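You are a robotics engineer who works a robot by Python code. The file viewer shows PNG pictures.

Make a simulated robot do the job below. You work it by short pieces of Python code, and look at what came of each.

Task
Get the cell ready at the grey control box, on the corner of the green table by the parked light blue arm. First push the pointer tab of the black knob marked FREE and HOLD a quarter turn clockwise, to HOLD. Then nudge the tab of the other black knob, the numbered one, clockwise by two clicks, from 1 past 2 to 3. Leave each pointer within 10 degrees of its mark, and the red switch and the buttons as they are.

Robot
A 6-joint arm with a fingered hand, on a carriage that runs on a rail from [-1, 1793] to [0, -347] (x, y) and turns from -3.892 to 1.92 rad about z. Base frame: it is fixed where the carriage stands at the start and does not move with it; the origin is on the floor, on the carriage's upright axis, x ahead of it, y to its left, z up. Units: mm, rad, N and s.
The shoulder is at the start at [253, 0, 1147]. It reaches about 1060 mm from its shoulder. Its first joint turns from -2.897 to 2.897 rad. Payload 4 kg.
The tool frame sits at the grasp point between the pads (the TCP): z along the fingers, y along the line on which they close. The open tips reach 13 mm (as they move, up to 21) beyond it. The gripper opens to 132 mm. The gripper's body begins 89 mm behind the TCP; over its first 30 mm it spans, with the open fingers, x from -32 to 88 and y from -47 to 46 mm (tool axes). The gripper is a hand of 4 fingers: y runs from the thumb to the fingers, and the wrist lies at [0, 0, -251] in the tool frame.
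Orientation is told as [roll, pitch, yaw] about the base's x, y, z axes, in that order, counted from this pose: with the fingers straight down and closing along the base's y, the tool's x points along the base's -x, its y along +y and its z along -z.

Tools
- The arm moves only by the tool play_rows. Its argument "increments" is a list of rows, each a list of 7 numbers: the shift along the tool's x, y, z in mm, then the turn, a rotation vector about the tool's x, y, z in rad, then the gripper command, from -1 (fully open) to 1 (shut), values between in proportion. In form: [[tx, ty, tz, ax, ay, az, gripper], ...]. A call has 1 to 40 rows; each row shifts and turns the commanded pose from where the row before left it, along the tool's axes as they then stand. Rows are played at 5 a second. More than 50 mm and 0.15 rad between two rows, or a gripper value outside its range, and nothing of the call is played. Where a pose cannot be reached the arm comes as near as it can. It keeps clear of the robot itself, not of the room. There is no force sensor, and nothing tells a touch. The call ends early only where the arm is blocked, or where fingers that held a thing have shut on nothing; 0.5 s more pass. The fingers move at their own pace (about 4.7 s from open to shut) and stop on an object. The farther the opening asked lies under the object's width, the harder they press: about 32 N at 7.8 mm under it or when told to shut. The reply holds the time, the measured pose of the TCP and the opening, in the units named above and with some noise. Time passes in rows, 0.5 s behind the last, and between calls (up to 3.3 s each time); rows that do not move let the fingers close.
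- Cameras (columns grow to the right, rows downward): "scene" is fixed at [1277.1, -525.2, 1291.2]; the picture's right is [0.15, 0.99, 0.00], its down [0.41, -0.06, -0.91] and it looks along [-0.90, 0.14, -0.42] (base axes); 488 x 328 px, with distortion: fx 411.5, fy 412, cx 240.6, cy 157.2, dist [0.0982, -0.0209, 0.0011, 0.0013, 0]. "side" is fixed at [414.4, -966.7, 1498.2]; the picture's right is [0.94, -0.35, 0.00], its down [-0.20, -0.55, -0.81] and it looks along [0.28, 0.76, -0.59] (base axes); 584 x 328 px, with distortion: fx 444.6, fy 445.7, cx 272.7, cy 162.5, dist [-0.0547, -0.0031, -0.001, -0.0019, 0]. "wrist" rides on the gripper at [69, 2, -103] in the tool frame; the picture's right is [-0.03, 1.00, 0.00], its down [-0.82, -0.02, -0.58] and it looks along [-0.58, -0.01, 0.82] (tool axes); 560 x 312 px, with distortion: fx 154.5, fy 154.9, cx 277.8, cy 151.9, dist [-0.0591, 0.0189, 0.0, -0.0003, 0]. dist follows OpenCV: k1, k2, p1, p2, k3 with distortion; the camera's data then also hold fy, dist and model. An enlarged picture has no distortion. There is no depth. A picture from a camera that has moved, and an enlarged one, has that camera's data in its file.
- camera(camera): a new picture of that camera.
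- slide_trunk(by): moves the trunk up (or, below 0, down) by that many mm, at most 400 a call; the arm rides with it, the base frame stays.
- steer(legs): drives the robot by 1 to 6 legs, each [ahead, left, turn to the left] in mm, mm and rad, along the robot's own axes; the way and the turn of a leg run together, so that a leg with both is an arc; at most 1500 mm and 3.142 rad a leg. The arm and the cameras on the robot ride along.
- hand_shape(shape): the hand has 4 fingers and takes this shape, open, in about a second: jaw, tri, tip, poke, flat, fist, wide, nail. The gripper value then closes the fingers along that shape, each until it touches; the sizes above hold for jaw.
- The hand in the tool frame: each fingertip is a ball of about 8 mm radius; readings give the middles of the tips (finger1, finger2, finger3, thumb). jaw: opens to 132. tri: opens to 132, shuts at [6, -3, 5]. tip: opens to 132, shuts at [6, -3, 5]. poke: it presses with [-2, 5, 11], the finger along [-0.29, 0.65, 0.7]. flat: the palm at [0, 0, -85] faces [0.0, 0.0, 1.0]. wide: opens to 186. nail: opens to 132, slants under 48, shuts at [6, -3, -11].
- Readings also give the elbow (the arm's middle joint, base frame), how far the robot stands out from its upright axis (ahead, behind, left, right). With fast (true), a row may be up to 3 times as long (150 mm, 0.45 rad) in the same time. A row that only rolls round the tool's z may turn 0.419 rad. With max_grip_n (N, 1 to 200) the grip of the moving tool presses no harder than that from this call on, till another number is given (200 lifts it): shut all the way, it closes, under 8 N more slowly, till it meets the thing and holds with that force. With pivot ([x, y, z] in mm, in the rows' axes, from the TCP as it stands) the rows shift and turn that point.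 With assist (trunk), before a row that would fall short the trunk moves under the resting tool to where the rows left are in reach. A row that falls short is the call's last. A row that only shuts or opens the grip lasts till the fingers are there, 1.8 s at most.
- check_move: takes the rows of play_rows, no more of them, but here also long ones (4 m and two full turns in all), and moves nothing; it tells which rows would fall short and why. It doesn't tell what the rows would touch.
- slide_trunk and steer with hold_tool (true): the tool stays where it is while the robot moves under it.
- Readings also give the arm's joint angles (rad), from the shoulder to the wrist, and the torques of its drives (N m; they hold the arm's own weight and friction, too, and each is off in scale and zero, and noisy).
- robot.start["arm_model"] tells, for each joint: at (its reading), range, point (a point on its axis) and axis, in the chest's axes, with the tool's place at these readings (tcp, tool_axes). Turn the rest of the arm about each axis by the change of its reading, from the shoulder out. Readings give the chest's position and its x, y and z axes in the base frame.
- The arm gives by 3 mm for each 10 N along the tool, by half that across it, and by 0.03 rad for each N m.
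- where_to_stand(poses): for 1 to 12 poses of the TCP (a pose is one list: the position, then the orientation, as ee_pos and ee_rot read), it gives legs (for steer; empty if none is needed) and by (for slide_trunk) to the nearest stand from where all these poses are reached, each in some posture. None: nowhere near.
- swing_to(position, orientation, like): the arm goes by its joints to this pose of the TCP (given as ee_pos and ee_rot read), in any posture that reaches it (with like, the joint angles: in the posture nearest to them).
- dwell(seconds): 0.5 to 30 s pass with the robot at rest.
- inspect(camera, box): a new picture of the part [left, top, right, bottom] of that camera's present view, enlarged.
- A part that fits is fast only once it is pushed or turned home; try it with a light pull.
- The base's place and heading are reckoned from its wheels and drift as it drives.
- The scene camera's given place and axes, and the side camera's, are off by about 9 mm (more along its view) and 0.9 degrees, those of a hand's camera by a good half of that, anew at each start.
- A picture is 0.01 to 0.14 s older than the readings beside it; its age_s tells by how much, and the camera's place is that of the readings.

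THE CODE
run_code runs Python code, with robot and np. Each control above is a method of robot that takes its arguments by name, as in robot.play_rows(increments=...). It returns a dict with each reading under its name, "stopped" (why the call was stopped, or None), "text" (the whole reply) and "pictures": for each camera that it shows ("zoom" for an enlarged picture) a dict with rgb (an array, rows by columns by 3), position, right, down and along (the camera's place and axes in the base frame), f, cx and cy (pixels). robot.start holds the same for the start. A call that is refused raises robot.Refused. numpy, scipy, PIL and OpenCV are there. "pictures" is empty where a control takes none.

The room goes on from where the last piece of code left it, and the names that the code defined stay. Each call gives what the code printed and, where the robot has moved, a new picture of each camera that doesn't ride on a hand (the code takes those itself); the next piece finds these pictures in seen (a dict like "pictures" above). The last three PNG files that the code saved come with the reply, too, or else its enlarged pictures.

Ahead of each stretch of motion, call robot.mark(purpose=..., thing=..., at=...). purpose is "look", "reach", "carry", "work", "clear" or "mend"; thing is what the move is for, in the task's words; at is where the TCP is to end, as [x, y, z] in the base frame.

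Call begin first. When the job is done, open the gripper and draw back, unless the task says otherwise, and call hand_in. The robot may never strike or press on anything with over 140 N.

Request:
begin()

```text
The code runs in /workdir/runs/start0.
t: 0.0
ee_pos: [386.3, -488.8, 1131.7]
ee_rot: [0.001, 0.0, -0.001]
width: 131.8
shape: jaw
fingertips: [[18.4, 74.4, 4.2], [-17.9, 73.9, 4.4], [-18.3, -73.9, 5.3], [18.4, -73.9, 4.7]]
joint angles: [1.306, 0.298, 0.0, 1.806, 0.0, 1.037, -2.876]
joint torques: [0.01, -21.13, -0.85, -7.69, -0.03, 0.02, 0.02]
elbow: [294.5, -158.3, 1541.0]
trunk travel left (down, up): [-462.0, 166.0]
robot x, y, heading: [2.4, 0.1, 0.002]
stands out: [438.0, 300.0, 2023.0, 577.0]
chest position: [252.9, 0.6, 1146.8]
chest axes: [[1.0, 0.0, 0.0], [0.0, 1.0, 0.0], [0.0, 0.0, 1.0]]
at 0 s; pictures: scene, side
```

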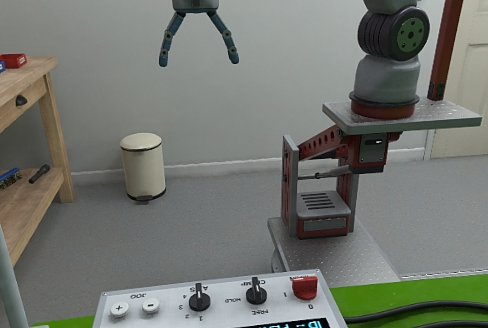

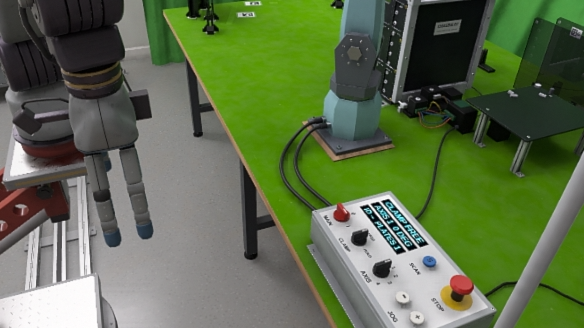

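```python
print({k:v for k,v in robot.start.items() if k not in('pictures',)})
from PIL import Image
a=robot.inspect(camera='side',box=[320,190,440,300])
b=robot.inspect(camera='scene',box=[170,260,290,328])
print(a['text']); print({k:v for k,v in a['pictures']['zoom'].items() if k!='rgb'},a['pictures']['zoom']['rgb'].shape)
```

```text
{'stopped': None, 'text': 't: 0.0\nee_pos: [386.3, -488.8, 1131.7]\nee_rot: [0.001, 0.0, -0.001]\nwidth: 131.8\nshape: jaw\nfingertips: [[18.4, 74.4, 4.2], [-17.9, 73.9, 4.4], [-18.3, -73.9, 5.3], [18.4, -73.9, 4.7]]\njoint angles: [1.306, 0.298, 0.0, 1.806, 0.0, 1.037, -2.876]\njoint torques: [0.01, -21.13, -0.85, -7.69, -0.03, 0.02, 0.02]\nelbow: [294.5, -158.3, 1541.0]\ntrunk travel left (down, up): [-462.0, 166.0]\nrobot x, y, heading: [2.4, 0.1, 0.002]\nstands out: [438.0, 300.0, 2023.0, 577.0]\nchest position: [252.9, 0.6, 1146.8]\nchest axes: [[1.0, 0.0, 0.0], [0.0, 1.0, 0.0], [0.0, 0.0, 1.0]]', 't': 0.0, 'ee_pos': [386.3, -488.8, 1131.7], 'ee_rot': [0.001, 0.0, -0.001], 'width': 131.8, 'shape': 'jaw', 'fingertips': [[18.4, 74.4, 4.2], [-17.9, 73.9, 4.4], [-18.3, -73.9, 5.3], [18.4, -73.9, 4.7]], 'joint angles': [1.306, 0.298, 0.0, 1.806, 0.0, 1.037, -2.876], 'joint torques': [0.01, -21.13, -0.85, -7.69, -0.03, 0.02, 0.02], 'elbow': [294.5, -158.3, 1541.0], 'trunk travel left (down, up)': [-462.0, 166.0], 'robot x, y, heading': [2.4, 0.1, 0.002], 'stands out': [438.0, 300.0, 2023.0, 577.0], 'chest position': [252.9, 0.6, 1146.8], 'chest axes': [[1.0, 0.0, 0.0], [0.0, 1.0, 0.0], [0.0, 0.0, 1.0]], 'arm_model': {'at': [1.30463, 0.2988, 0.0, 1.80572, 0.0, 1.03707, -2.8756], 'range': [[-2.86234, 2.86234], [-1.46608, 2.05949], [0.0, 0.0], [0.03491, 2.56563], [-2.86234, 2.86234], [-2.00713, 2.00713], [-3.00197, 3.00197]], 'point': [[0.0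, 0.0, -162.5], [0.0, 0.0, 0.0], [9.8, -36.1, 121.6], [42.9, -157.3, 393.4], [75.5, -276.9, 366.7], [133.4, -489.3, 236.7], [133.4, -489.3, 166.7]], 'axis': [[0.0, 0.0, -1.0], [0.9648, 0.263, 0.0], [0.0, 0.0, 0.0], [0.9648, 0.263, 0.0], [0.2264, -0.8307, -0.5086], [0.9648, 0.263, -0.0001], [0.0, -0.0001, -1.0]], 'slides': [False, False, False, False, False, False, False], 'tcp': [133.3, -489.3, -14.7], 'tool_axes': [[-1.0, -0.0001, 0.0], [-0.0001, 1.0, -0.0001], [0.0, -0.0001, -1.0]]}}
2.92 times; it has an f, cx and cy of its own
{'position': array([ 414.4, -966.7, 1498.2]), 'right': array([ 0.9378, -0.3473,  0.    ]), 'down': array([-0.2048, -0.5529, -0.8077]), 'along': array([ 0.2805,  0.7574, -0.5896]), 'f': 1299.8, 'cx': -26.1, 'cy': -80.6, 'age_s': 0.038} (327, 584, 3)
at 0 s; pictures: 002_zoom.png, 003_zoom.png
```

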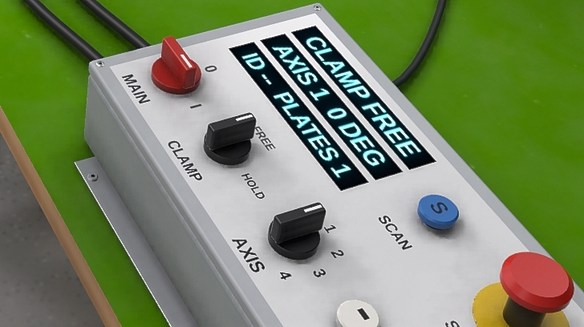

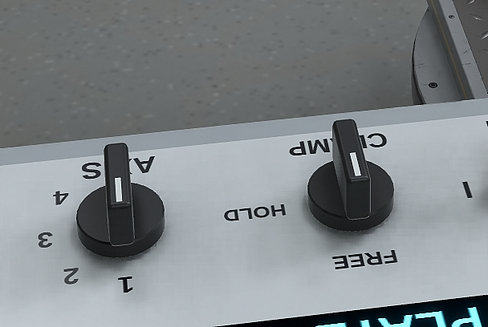

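```python
import cv2
def zoom(cam,box,name=None,scale=2):
    r=robot.inspect(camera=cam,box=box); p=r['pictures']['zoom']
    print(r['text'],{k:v for k,v in p.items() if k!='rgb'},p['rgb'].shape)
    if name:
        im=Image.fromarray(p['rgb']); im=im.resize((im.width*scale,im.height*scale),Image.LANCZOS); im.save(name)
    return p
s1=zoom('side',[325,222,425,282],'s1.png')
c1=zoom('scene',[180,272,262,326],'c1.png')
c2=zoom('scene',[222,268,304,322],'c2.png')
```

```text
5.34 times; it has an f, cx and cy of its own {'position': array([ 414.4, -966.7, 1498.2]), 'right': array([ 0.9378, -0.3473,  0.    ]), 'down': array([-0.2048, -0.5529, -0.8077]), 'along': array([ 0.2805,  0.7574, -0.5896]), 'f': 2373.4, 'cx': -260.3, 'cy': -317.8, 'age_s': 0.038} (327, 584, 3)
6.01 times; it has an f, cx and cy of its own {'position': array([1277.1, -525.2, 1291.2]), 'right': array([0.1548, 0.988 , 0.    ]), 'down': array([ 0.413 , -0.0647, -0.9084]), 'along': array([-0.8975,  0.1406, -0.418 ]), 'f': 2471.9, 'cx': 360.5, 'cy': -675.4, 'age_s': 0.028} (327, 488, 3)
6.01 times; it has an f, cx and cy of its own {'position': array([1277.1, -525.2, 1291.2]), 'right': array([0.1548, 0.988 , 0.    ]), 'down': array([ 0.413 , -0.0647, -0.9084]), 'along': array([-0.8975,  0.1406, -0.418 ]), 'f': 2474.4, 'cx': 111.0, 'cy': -652.8, 'age_s': 0.028} (327, 488, 3)
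at 0 s; pictures: s1.png, c1.png, c2.png
```

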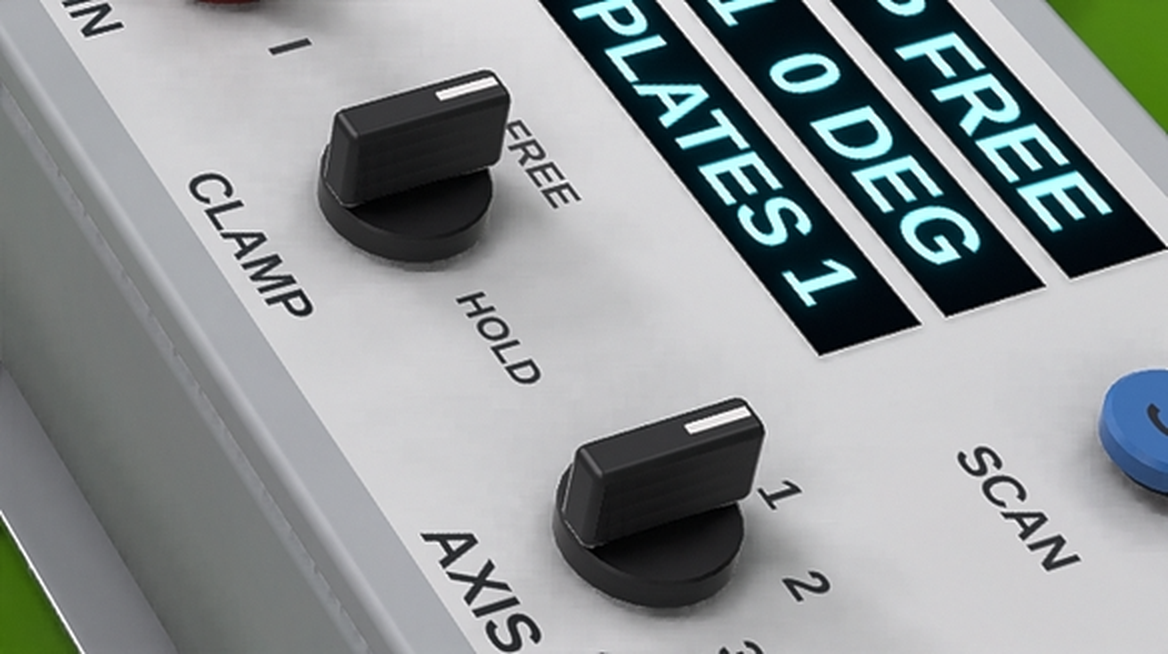

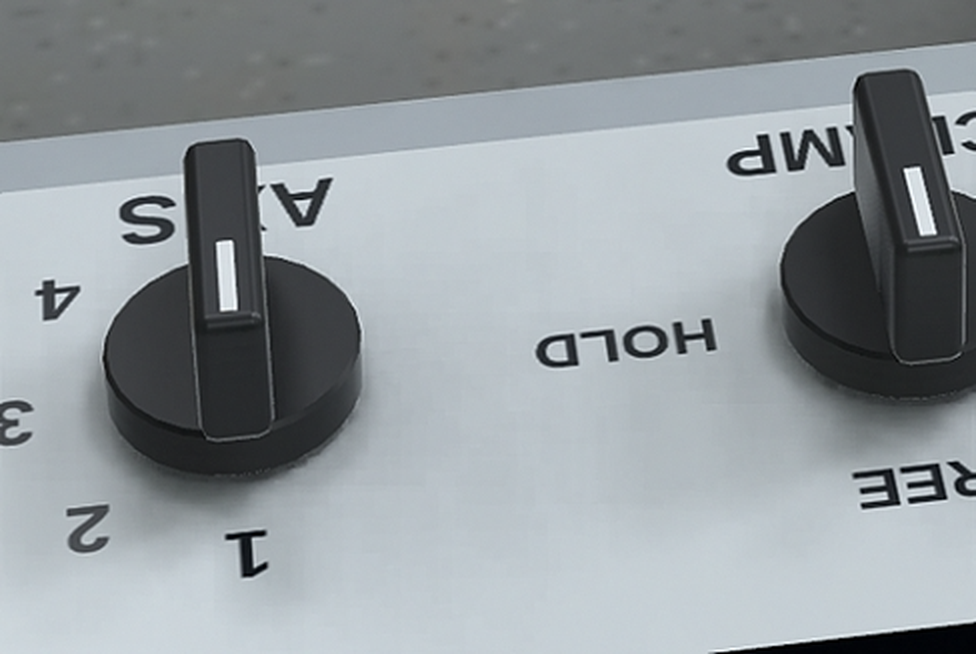

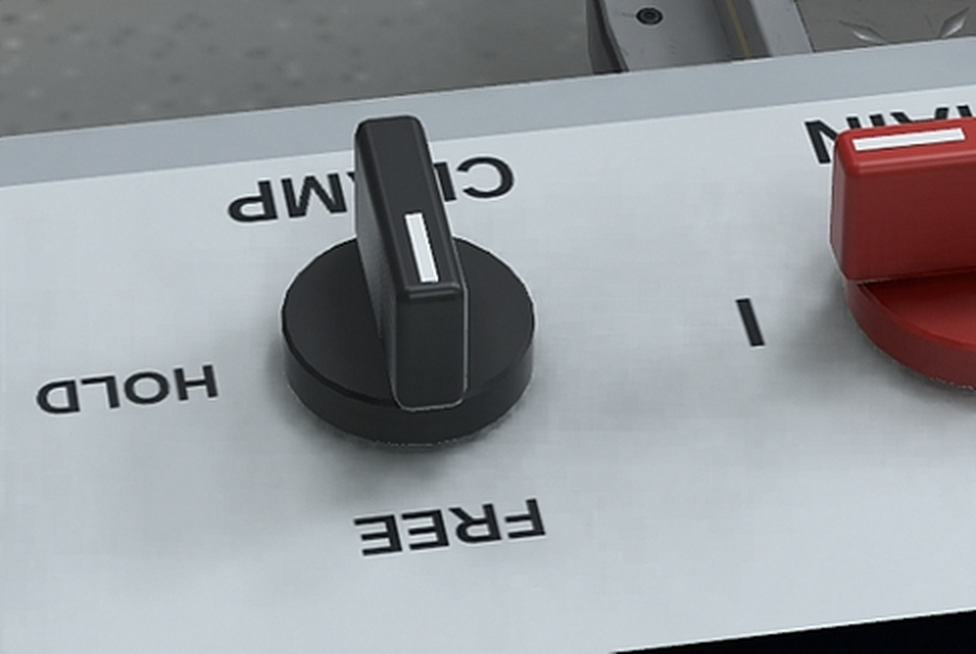

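```python
def ray(p,u,v,s=2):
    u=(u+0.5)/s-0.5; v=(v+0.5)/s-0.5
    d=np.array(p['right'])*(u-p['cx'])/p['f']+np.array(p['down'])*(v-p['cy'])/p['f']+np.array(p['along'])
    return np.array(p['position'],float),d/np.linalg.norm(d)
def tri(rays):
    A=np.zeros((3,3));b=np.zeros(3)
    for o,d in rays:
        M=np.eye(3)-np.outer(d,d);A+=M;b+=M@o
    x=np.linalg.solve(A,b)
    return x,[round(float(np.linalg.norm(np.cross(x-o,d))),1) for o,d in rays]
np.set_printoptions(precision=2,suppress=True,linewidth=150)
P={'clampmark':[(s1,467,89),(c2,421,247)],'axismark':[(s1,717,419),(c1,226,275)],'1':[(s1,780,494),(c1,247,552)],'2':[(s1,806,585),(c1,88,528)],
'HOLD':[(s1,499,338),(c1,627,343)],'I':[(s1,290,46),(c2,750,322)],'FREE':[(s1,542,163),(c2,450,527)],'S':[(s1,510,630),(c1,147,220)],'P':[(s1,290,303),(c2,252,200)],'C':[(s1,212,187),(c2,487,177)],
'cm_in':[(s1,438,97),(c2,414,213)],'cm_out':[(s1,496,81),(c2,428,281)],'am_in':[(s1,687,427),(c1,224,240)],'am_out':[(s1,748,410),(c1,228,310)],
'c_tail':[(s1,342,120),(c2,386,119)],'a_tail':[(s1,585,458),(c1,217,142)],'c_head':[(s1,503,79),(c2,431,291)],'a_head':[(s1,756,408),(c1,229,320)]}
X={}
for k,v in P.items():
    X[k],e=tri([ray(*a) for a in v]); print(k,X[k],e)
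w=robot.camera(camera='wrist')['pictures']['wrist']; Image.fromarray(w['rgb']).resize((1120,624)).save('w.png')
print({k:v for k,v in w.items() if k!='rgb'})
s0=zoom('side',[290,180,510,328],'s0.png')
c0=zoom('scene',[80,230,360,328],'c0.png')
```

```text
clampmark [ 811.63 -428.24  860.9 ] [1.0, 1.0]
axismark [ 811.56 -514.22  860.97] [1.4, 1.4]
1 [ 829.38 -514.08  834.02] [1.5, 1.5]
2 [ 822.43 -532.96  833.76] [1.6, 1.6]
HOLD [ 801.54 -463.85  833.39] [1.3, 1.3]
I [ 801.84 -382.55  833.45] [0.9, 0.9]
FREE [ 831.54 -428.27  834.46] [1.3, 1.3]
S [ 769.26 -523.03  832.73] [1.4, 1.4]
P [ 769.46 -442.61  833.17] [1.2, 1.2]
C [ 769.74 -410.73  832.96] [1.2, 1.2]
cm_in [ 805.52 -428.01  860.79] [1.1, 1.1]
cm_out [ 817.72 -428.51  861.08] [1.0, 1.0]
am_in [ 805.62 -514.06  861.06] [1.4, 1.4]
am_out [ 817.67 -514.4   861.12] [1.4, 1.4]
c_tail [ 786.21 -427.29  859.83] [0.3, 0.3]
a_tail [ 786.18 -513.41  859.63] [1.0, 1.0]
c_head [ 819.31 -428.43  860.95] [0.9, 0.9]
a_head [ 819.28 -514.41  861.04] [1.5, 1.5]
{'position': array([ 317.6, -487.3, 1236. ]), 'right': array([0.03, 1.  , 0.  ]), 'down': array([ 0.82, -0.02,  0.58]), 'along': array([ 0.58, -0.01, -0.82]), 'f': 154.5, 'cx': 277.8, 'cy': 151.9, 'fy': 154.9, 'dist': array([-0.06,  0.02,  0.  , -0.  ,  0.  ]), 'model': 'radial', 'age_s': 0.025}
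2.15 times; it has an f, cx and cy of its own {'position': array([ 414.4, -966.7, 1498.2]), 'right': array([ 0.94, -0.35,  0.  ]), 'down': array([-0.2 , -0.55, -0.81]), 'along': array([ 0.28,  0.76, -0.59]), 'f': 953.8, 'cx': 11.1, 'cy': -37.6, 'age_s': 0.038} (327, 584, 3)
1.77 times; it has an f, cx and cy of its own {'position': array([1277.1, -525.2, 1291.2]), 'right': array([0.15, 0.99, 0.  ]), 'down': array([ 0.41, -0.06, -0.91]), 'along': array([-0.9 ,  0.14, -0.42]), 'f': 727.3, 'cx': 279.5, 'cy': 28.8, 'age_s': 0.028} (327, 488, 3)
at 0 s; pictures: w.png, s0.png, c0.png
```

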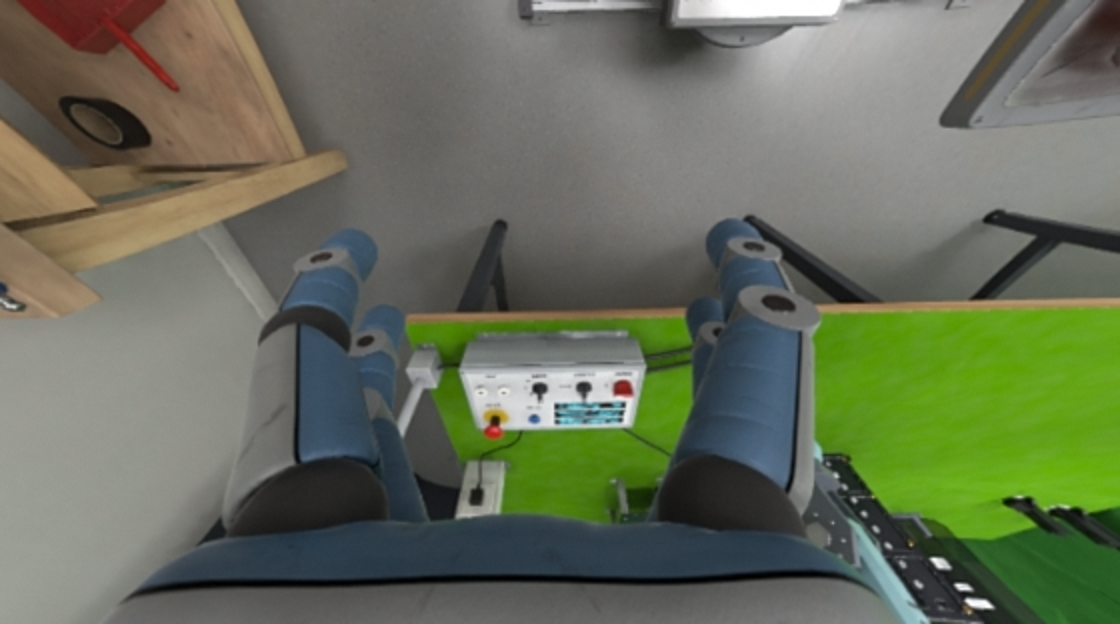

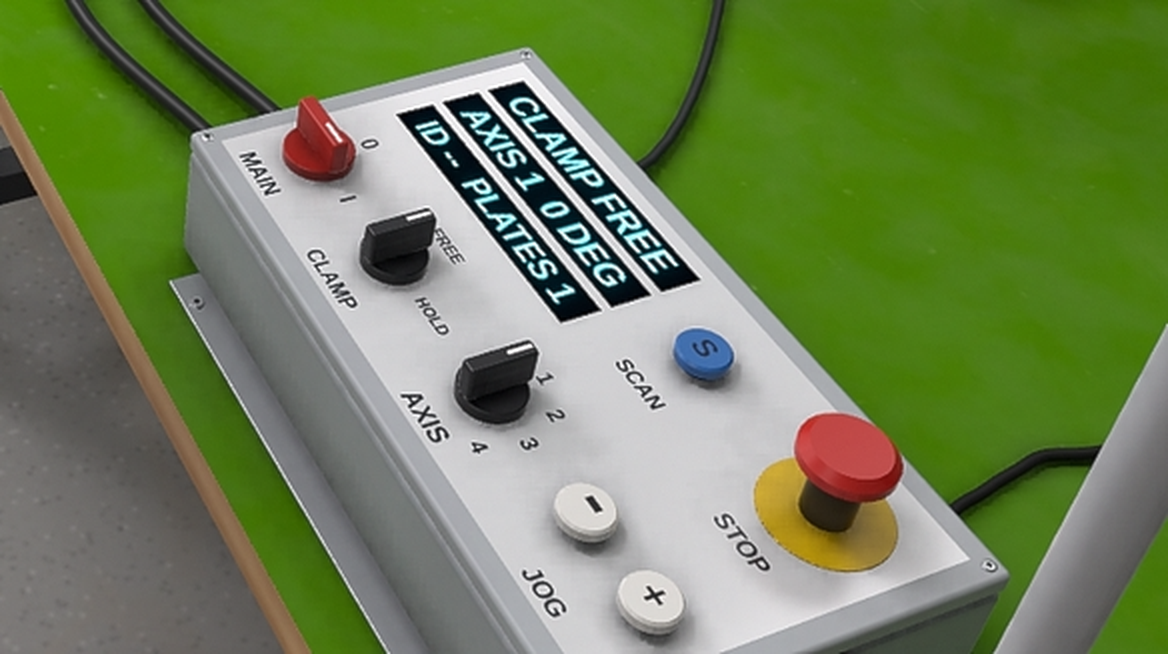

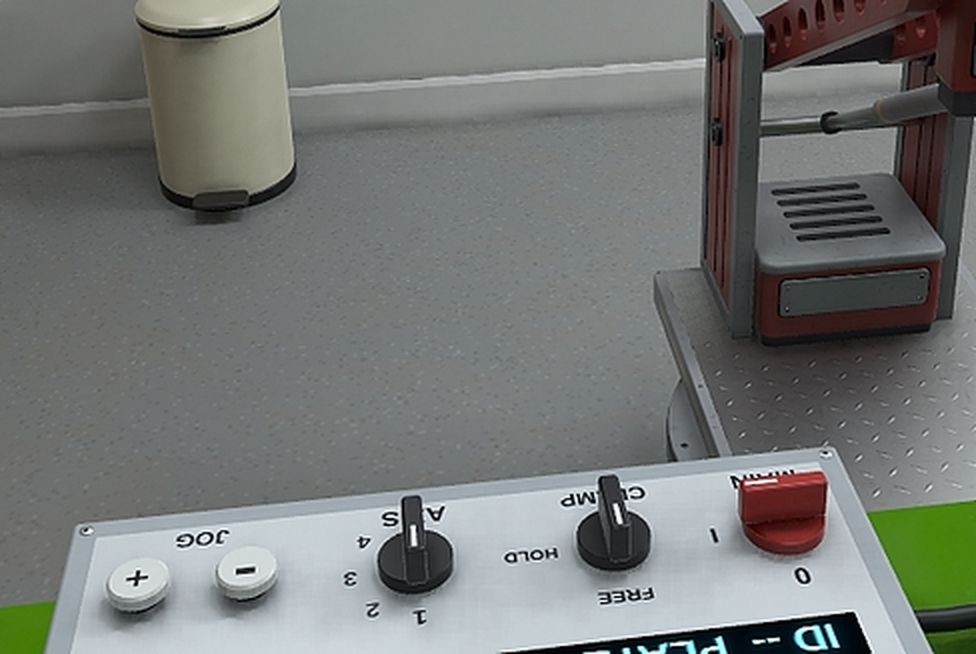

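```python
h1=zoom('side',[40,80,200,260],'h1.png')
h2=zoom('scene',[140,0,260,80],'h2.png')
h3=zoom('side',[85,205,175,255],'h3.png')
print(robot.where_to_stand(poses=[[815,-415,850,0,0,0],[815,-440,850,0,0,0],[815,-500,850,0,0,0],[815,-527,850,0,0,0],[815,-527,900,0,0,0]])['text'])
```

```text
1.79 times; it has an f, cx and cy of its own {'position': array([ 414.4, -966.7, 1498.2]), 'right': array([ 0.94, -0.35,  0.  ]), 'down': array([-0.2 , -0.55, -0.81]), 'along': array([ 0.28,  0.76, -0.59]), 'f': 797.4, 'cx': 569.2, 'cy': 149.6, 'age_s': 0.038} (327, 584, 3)
4.10 times; it has an f, cx and cy of its own {'position': array([1277.1, -525.2, 1291.2]), 'right': array([0.15, 0.99, 0.  ]), 'down': array([ 0.41, -0.06, -0.91]), 'along': array([-0.9 ,  0.14, -0.42]), 'f': 1685.1, 'cx': 408.9, 'cy': 637.8, 'age_s': 0.028} (327, 488, 3)
6.36 times; it has an f, cx and cy of its own {'position': array([ 414.4, -966.7, 1498.2]), 'right': array([ 0.94, -0.35,  0.  ]), 'down': array([-0.2 , -0.55, -0.81]), 'along': array([ 0.28,  0.76, -0.59]), 'f': 2828.8, 'cx': 1206.6, 'cy': -268.8, 'age_s': 0.038} (327, 584, 3)
legs: [[0.1, -150.3, 0.0]]
by: -100.0
at 0 s; pictures: scene, side, h1.png, h2.png, h3.png
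```

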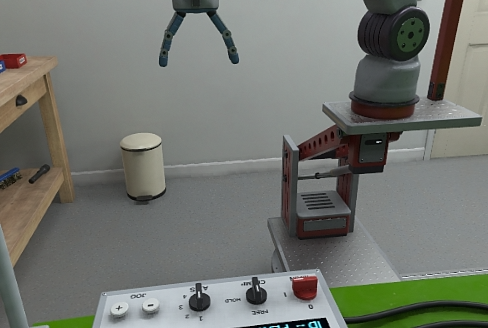

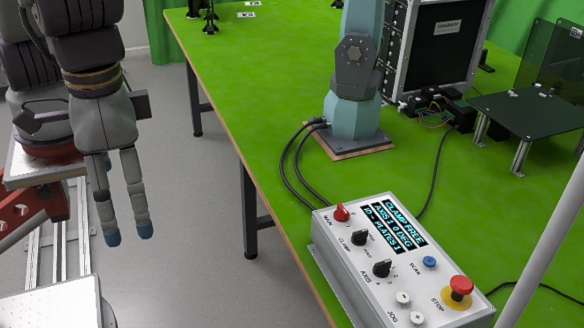

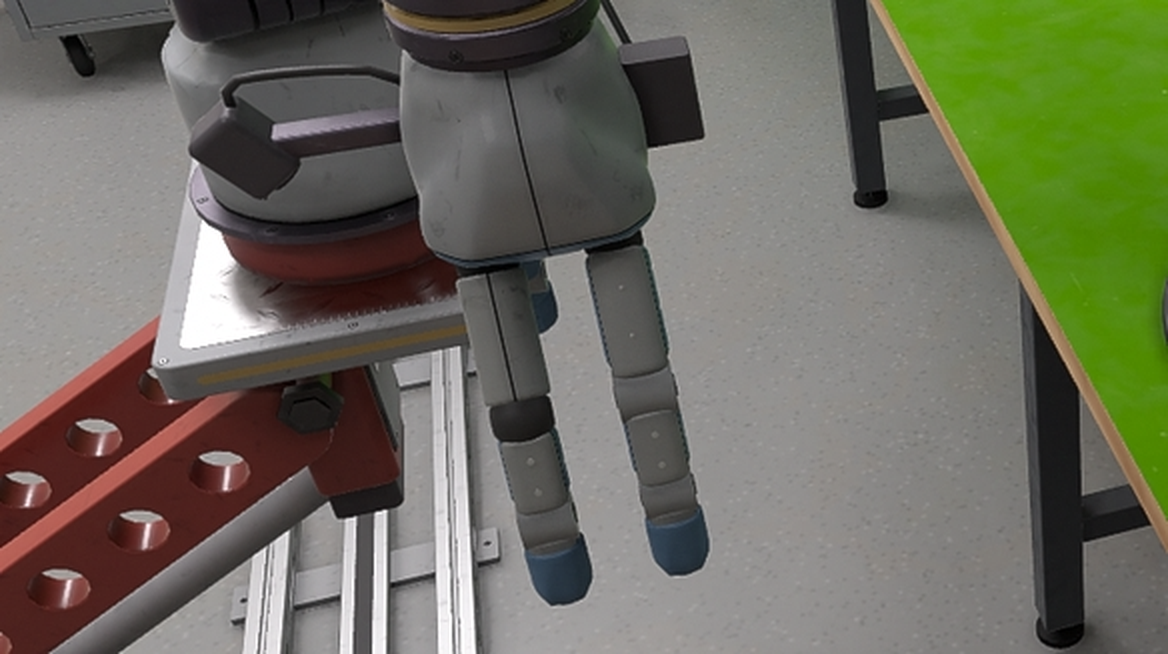

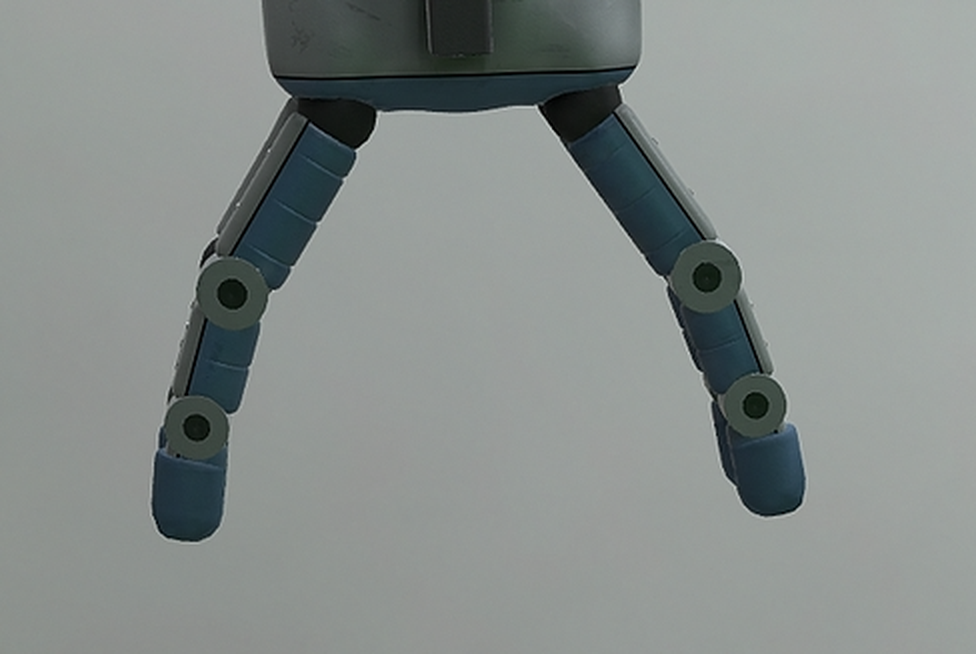

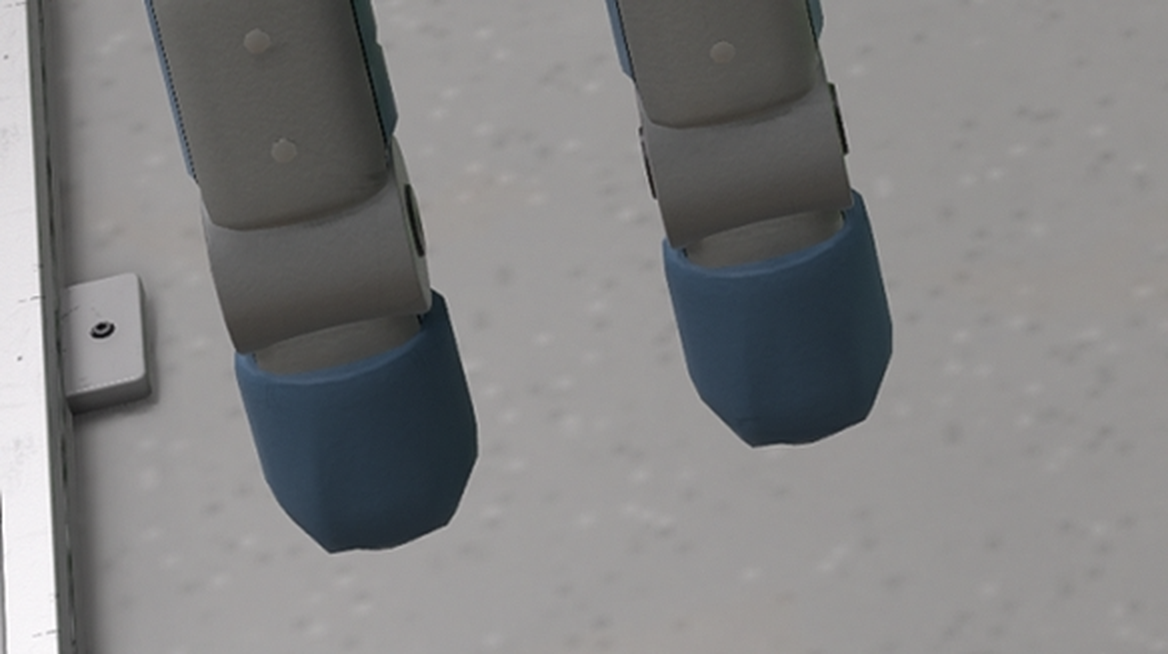

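```python
from scipy.spatial.transform import Rotation as Rot
R0=np.diag([-1.,1,-1])
def Rof(rpy): return Rot.from_euler('xyz',rpy).as_matrix()@R0
def rpy_of(R): return Rot.from_matrix(R@R0.T).as_euler('xyz')
def proj(p,x,s=2):
    d=np.array(x)-p['position']; z=d@p['along']
    u=p['f']*(d@p['right'])/z+p['cx']; v=p['f']*(d@p['down'])/z+p['cy']
    return np.array([(u+.5)*s-.5,(v+.5)*s-.5]), s*p['f']/z
st=robot.start
def tips(r): return np.array(r['ee_pos'])+np.array(r['fingertips'])@Rof(r['ee_rot']).T
for t in tips(st): print(t,proj(h2,t),proj(h3,t))
def rows_to(poses,p0,Rr,g=-1):
    rows=[];p=np.array(p0,float);R=Rr.copy()
    for q,Q in poses:
        rows.append([*(R.T@(np.array(q)-p)),*Rot.from_matrix(R.T@Q).as_rotvec(),g]);p=np.array(q,float);R=Q
    return [[float(x) for x in r] for r in rows]
for tgt in ([815,-415,850],[820,-440,850],[815,-527,850],[815,-527,890]):
    print(tgt,robot.check_move(increments=rows_to([(tgt,R0)],st['ee_pos'],Rof(st['ee_rot'])))['text'])
```

```text
[ 367.97 -414.38 1127.57] (array([701.31, 399.76]), np.float64(3.745010537512505)) (array([ 279.18, -505.51]), np.float64(9.069172950648868))
[ 404.27 -414.91 1127.37] (array([716.69, 425.95]), np.float64(3.8856420371180196)) (array([ 618.08, -568.28]), np.float64(8.927577666888132))
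[ 404.53 -562.71 1126.33] (array([133.19, 447.56]), np.float64(3.9800275865115364)) (array([794.12, 318.58]), np.float64(10.82862588296434))
[ 367.83 -562.68 1126.93] (array([137.02, 418.18]), np.float64(3.8320782440541574)) (array([379.95, 413.84]), np.float64(11.053318868722755))
[815, -415, 850] every row is in reach
fingertips at the last pose, as now bent (base frame): [[797.0, -341.0, 845.0], [833.0, -341.0, 845.0], [833.0, -489.0, 846.0], [797.0, -489.0, 846.0]]
[820, -440, 850] every row is in reach
fingertips at the last pose, as now bent (base frame): [[802.0, -366.0, 845.0], [838.0, -366.0, 845.0], [838.0, -514.0, 846.0], [802.0, -514.0, 846.0]]
[815, -527, 850] every row is in reach
fingertips at the last pose, as now bent (base frame): [[797.0, -453.0, 845.0], [833.0, -453.0, 845.0], [833.0, -601.0, 846.0], [797.0, -601.0, 846.0]]
[815, -527, 890] every row is in reach
fingertips at the last pose, as now bent (base frame): [[797.0, -453.0, 885.0], [833.0, -453.0, 885.0], [833.0, -601.0, 886.0], [797.0, -601.0, 886.0]]
at 0 s; pictures: scene, side
```

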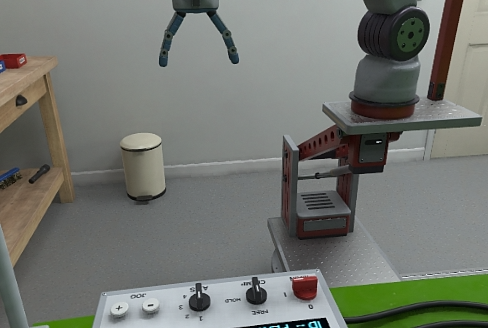

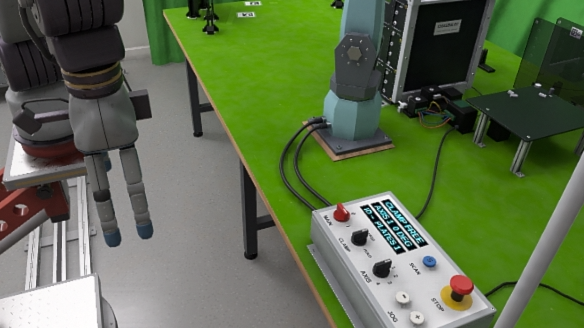

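```python
robot.mark(purpose='reach',thing='pointer tab of the black knob marked FREE and HOLD',at=[812,-405,900])
r=robot.hand_shape(shape='poke'); print(r['text'])
k1=zoom('side',[50,120,190,250],'h1.png')
k2=zoom('scene',[140,0,260,80],'h2.png')
w=robot.camera(camera='wrist')['pictures']['wrist']; Image.fromarray(w['rgb']).resize((1120,624),Image.LANCZOS).save('w.png')
```

```text
t: 1.6
ee_pos: [386.3, -488.8, 1131.7]
ee_rot: [0.001, 0.0, -0.001]
width: 0.2
shape: poke
fingertips: [[18.3, 11.6, -29.7], [-18.1, 9.5, -31.0], [-18.4, -9.8, -30.7], [1.4, -0.5, 5.2]]
joint angles: [1.306, 0.298, 0.0, 1.806, 0.0, 1.037, -2.876]
joint torques: [0.21, -21.18, -0.71, -7.84, -0.11, -0.09, 0.05]
elbow: [294.5, -158.3, 1541.0]
trunk travel left (down, up): [-462.0, 166.0]
robot x, y, heading: [2.4, 0.1, 0.002]
stands out: [437.0, 300.0, 2023.0, 577.0]
chest position: [252.9, 0.6, 1146.8]
chest axes: [[1.0, 0.0, 0.0], [0.0, 1.0, 0.0], [0.0, 0.0, 1.0]]
2.49 times; it has an f, cx and cy of its own {'position': array([ 414.4, -966.7, 1498.2]), 'right': array([ 0.94, -0.35,  0.  ]), 'down': array([-0.2 , -0.55, -0.81]), 'along': array([ 0.28,  0.76, -0.59]), 'f': 1105.8, 'cx': 675.8, 'cy': 106.5, 'age_s': 0.034} (327, 584, 3)
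4.10 times; it has an f, cx and cy of its own {'position': array([1277.1, -525.2, 1291.2]), 'right': array([0.15, 0.99, 0.  ]), 'down': array([ 0.41, -0.06, -0.91]), 'along': array([-0.9 ,  0.14, -0.42]), 'f': 1685.1, 'cx': 408.9, 'cy': 637.8, 'age_s': 0.024} (327, 488, 3)
at 2 s; pictures: scene, side, h1.png, h2.png, w.png
```

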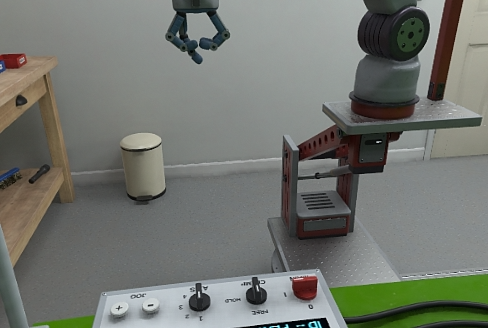

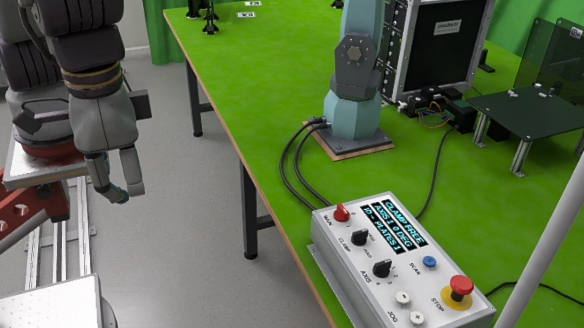

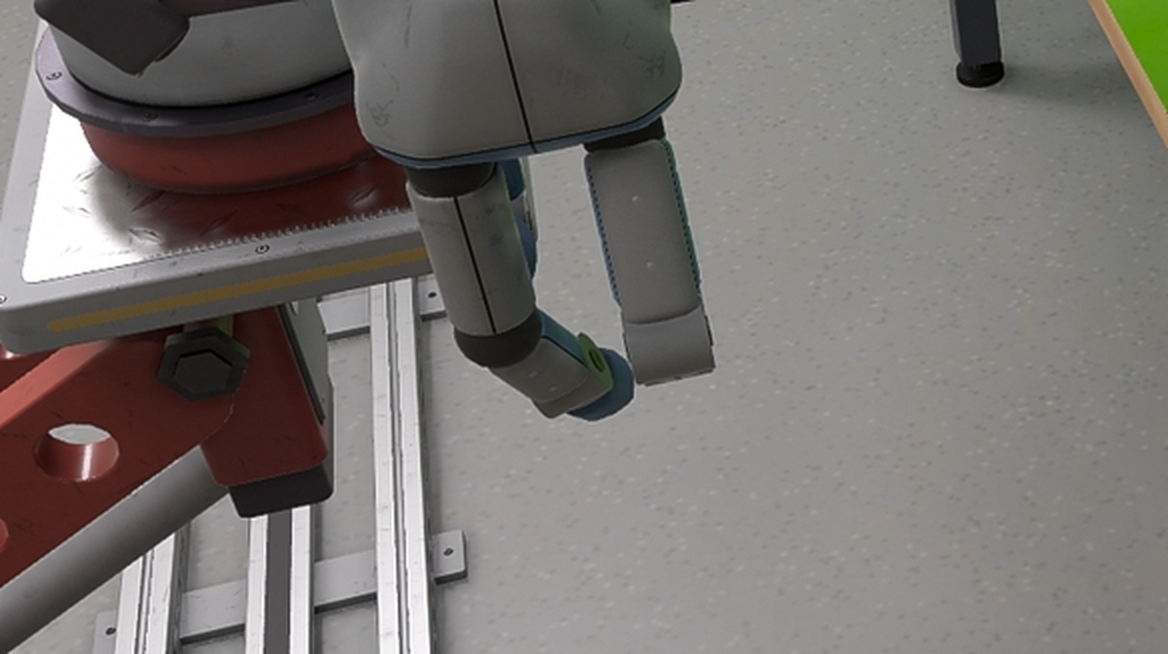

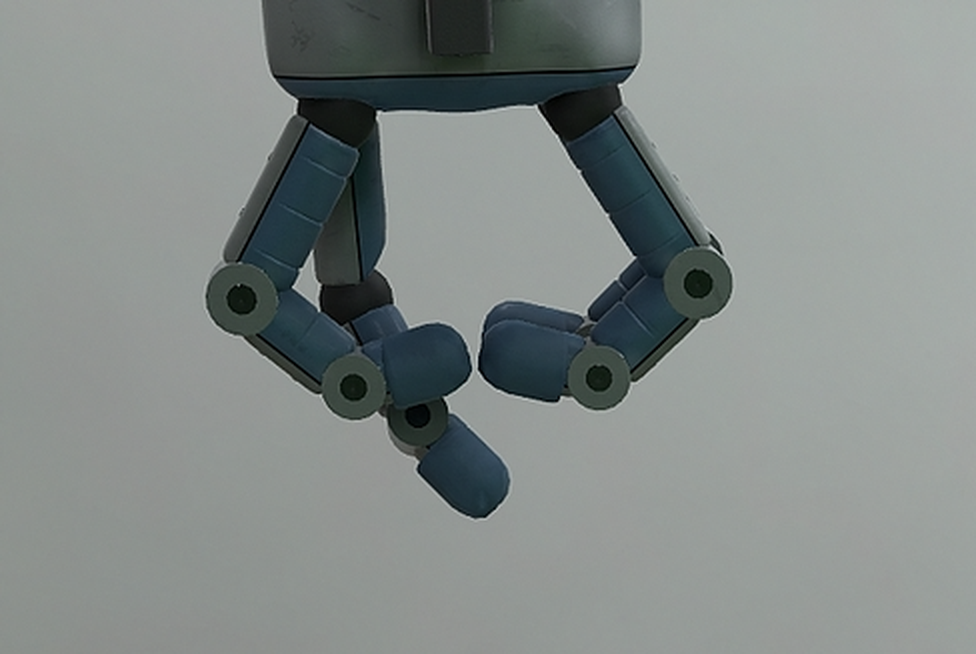

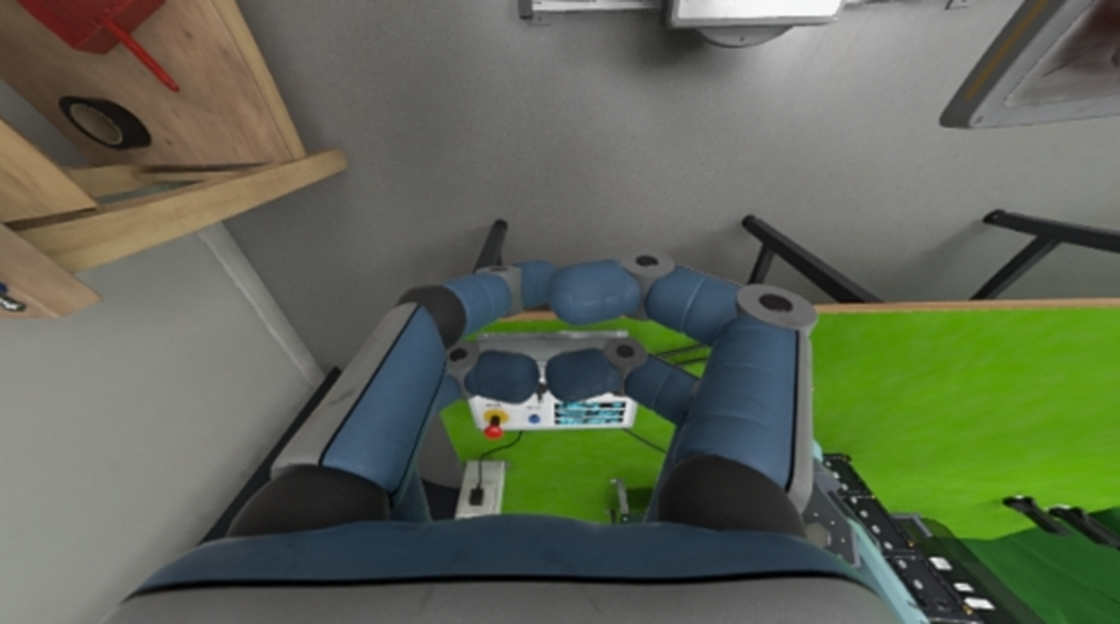

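```python
from scipy.optimize import least_squares
def camkey(p):
    pos=p['position']
    if abs(pos[0]-414.4)<.2 and abs(pos[1]+966.7)<.2: return 0
    if abs(pos[0]-1277.1)<.2: return 1
    return 2
def corr(p,c):
    c=c[6*camkey(p):6*camkey(p)+6]
    A=np.array([p['right'],p['down'],p['along']]).T
    A2=A@Rot.from_rotvec(c[3:]).as_matrix()
    q=dict(p);q['position']=p['position']+A@c[:3];q['right'],q['down'],q['along']=A2.T
    return q
T=tips(st);Tp=tips(r)
known=[(h2,T[1],770,485),(h2,T[2],187,509),(h3,T[2],788,355),(h3,T[3],368,458),(k2,Tp[3],477,484)]
def undist(p,u,v):
    K=np.array([[p['f'],0,p['cx']],[0,p['fy'],p['cy']],[0,0,1]])
    n=cv2.undistortPoints(np.array([[[(u+.5)/2-.5,(v+.5)/2-.5]]]),K,np.array(p['dist']))[0,0]
    return (n[0]*p['f']+p['cx']+.5)*2-.5,(n[1]*p['f']+p['cy']+.5)*2-.5
w0=w
PP={k:list(v) for k,v in P.items() if 'tail' not in k and 'head' not in k}
PP['minus']=[(s0,585,509),(c0,246,569),(w0,*undist(w0,504,393))]
PP['plus']=[(s0,651,600),(c0,138,580),(w0,*undist(w0,481,393))]
PP['screw1']=[(s0,207,137),(c0,826,454),(w0,*undist(w0,642,364))]
PP['3']=[(s0,529,444),(c0,350,578)];PP['4']=[(s0,479,447),(c0,363,542)];PP['0']=[(s0,370,144),(c0,802,576)]
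PP['redmark']=[(s0,335,132),(c0,761,482)]
flat=['1','2','HOLD','I','FREE','S','P','C','3','4','0']
def bundle(known,PP):
    keys=list(PP)
    x0=np.r_[np.zeros(18),np.concatenate([tri([ray(*a) for a in PP[k]])[0] for k in keys])]
    sig=np.array([6,6,10,.011,.011,.011]*2+[3.5,3.5,5,.006,.006,.006])
    def res(x):
        c=x[:18];Y=dict(zip(keys,x[18:].reshape(-1,3)));o=list(c/sig)
        for p,t,u,v in known:
            uv,s=proj(corr(p,c),t);o+=list((uv-[u,v])/s/0.8)
        for k in keys:
            for p,u,v in PP[k]:
                uv,s=proj(corr(p,c),Y[k]);o+=list((uv-[u,v])/2.0)
        z=np.array([Y[k][2] for k in flat]);o+=list((z-z.mean())/0.2)
        return np.array(o)
    s=least_squares(res,x0,x_scale='jac')
    C=np.linalg.inv(s.jac.T@s.jac)
    return s.x[:18],dict(zip(keys,s.x[18:].reshape(-1,3))),s.cost,np.sqrt(np.diag(C))[18:21]
cc,Y,cost,sd=bundle(known,PP)
print(cc.reshape(3,6)*[1,1,1,57,57,57],cost,sd)
for k in Y: print(k,Y[k])
def onz(p,u,v,z,c=None):
    o,d=ray(corr(p,cc if c is None else c),u,v);return o+d*(z-o[2])/d[2]
zt=Y['axismark'][2];zp=Y['1'][2]
print('top corners',[onz(c1,*q,zt) for q in [(187,146),(249,141),(198,324),(260,319)]])
for hz in (7,8,9): print(hz,'disc',[onz(c1,*q,zp+hz) for q in [(104,352),(361,335),(205,438),(270,433)]])
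print('stop',onz(s0,826,513,zp),'scan',onz(s0,701,365,zp+2))
```

```text
[[ 2.77 -4.25  1.35 -0.19 -0.18  0.3 ]
 [-4.81 -3.29  4.59  0.79 -0.65  0.23]
 [ 2.98  2.53 -2.13 -0.24  0.37  0.19]] 10.057823140266768 [2.75 2.02 1.96]
clampmark [ 803.15 -438.98  873.59]
axismark [ 803.16 -523.6   873.79]
1 [ 820.59 -523.39  847.07]
2 [ 813.79 -542.03  847.05]
HOLD [ 793.13 -474.23  847.02]
I [ 793.4  -394.37  847.02]
FREE [ 822.47 -438.85  847.16]
S [ 761.4  -532.75  847.04]
P [ 761.41 -453.59  847.12]
C [ 761.73 -422.27  847.06]
cm_in [ 797.12 -438.78  873.6 ]
cm_out [ 809.16 -439.2   873.64]
am_in [ 797.3  -523.49  873.98]
am_out [ 809.18 -523.71  873.83]
minus [ 792.72 -592.92  856.98]
plus [ 792.49 -636.93  856.96]
screw1 [ 747.78 -329.69  846.16]
3 [ 794.53 -551.05  847.1 ]
4 [ 774.01 -545.09  847.1 ]
0 [ 821.93 -363.9   847.07]
redmark [ 793.52 -375.02  874.04]
top corners [array([ 779.58, -527.18,  873.79]), array([ 779.87, -519.5 ,  873.79]), array([ 810.87, -527.38,  873.79]), array([ 811.18, -520.06,  873.79])]
7 disc [array([ 792.24, -539.01,  854.07]), array([ 794.24, -507.45,  854.07]), array([ 808.63, -527.44,  854.07]), array([ 809.03, -519.63,  854.07])]
8 disc [array([ 793.34, -538.99,  855.07]), array([ 795.33, -507.5 ,  855.07]), array([ 809.69, -527.44,  855.07]), array([ 810.08, -519.65,  855.07])]
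9 disc [array([ 794.43, -538.96,  856.07]), array([ 796.41, -507.55,  856.07]), array([ 810.74, -527.44,  856.07]), array([ 811.14, -519.68,  856.07])]
stop [ 888.75 -623.29  847.07] scan [ 887.46 -542.    849.07]
at 2 s; pictures: none, as the robot has not moved
```

```python
from PIL import ImageDraw
def knob_lines(c,ang,zp=847.05,hd=7,ht=26.7,tail=14.5,head=17.7,hw=4.4,R=16):
    L=[];t=np.linspace(0,2*np.pi,60)
    for z in (zp+.5,zp+hd): L.append(np.c_[c[0]+R*np.cos(t),c[1]+R*np.sin(t),0*t+z])
    u=np.array([np.cos(ang),np.sin(ang)]);n=np.array([-u[1],u[0]])
    cs=[np.array(c[:2])+a*u+b*n for a,b in[(-tail,-hw),(head,-hw),(head,hw),(-tail,hw),(-tail,-hw)]]
    for z in (zp+hd,zp+ht): L.append(np.array([[*q,z] for q in cs]))
    for q in cs[:4]: L.append(np.array([[*q,zp+hd],[*q,zp+ht]]))
    return L
def overlay(p,L,name,balls=(),c=None):
    q=corr(p,cc if c is None else c)
    im=Image.fromarray(p['rgb']); im=im.resize((im.width*2,im.height*2),Image.LANCZOS)
    im=Image.fromarray((255*(np.array(im)/255.)**0.7).astype(np.uint8));d=ImageDraw.Draw(im)
    for l in L: d.line([tuple(proj(q,x)[0]) for x in l],fill=(255,255,0),width=1)
    for b in balls:
        (u,v),s=proj(q,b);d.ellipse([u-8*s,v-8*s,u+8*s,v+8*s],outline=(255,0,255));d.ellipse([u-2,v-2,u+2,v+2],fill=(255,0,255))
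    im.save(name)
KC=np.array([793.3,-438.6]);KA=np.array([793.2,-523.4])
L=knob_lines(KC,-.02)+knob_lines(KA,-.02)
overlay(s1,L,'s1.png');overlay(c1,L,'c1.png');overlay(k2,[],'h2.png',Tp)
```

```text
at 2 s; pictures: s1.png, c1.png, h2.png
```

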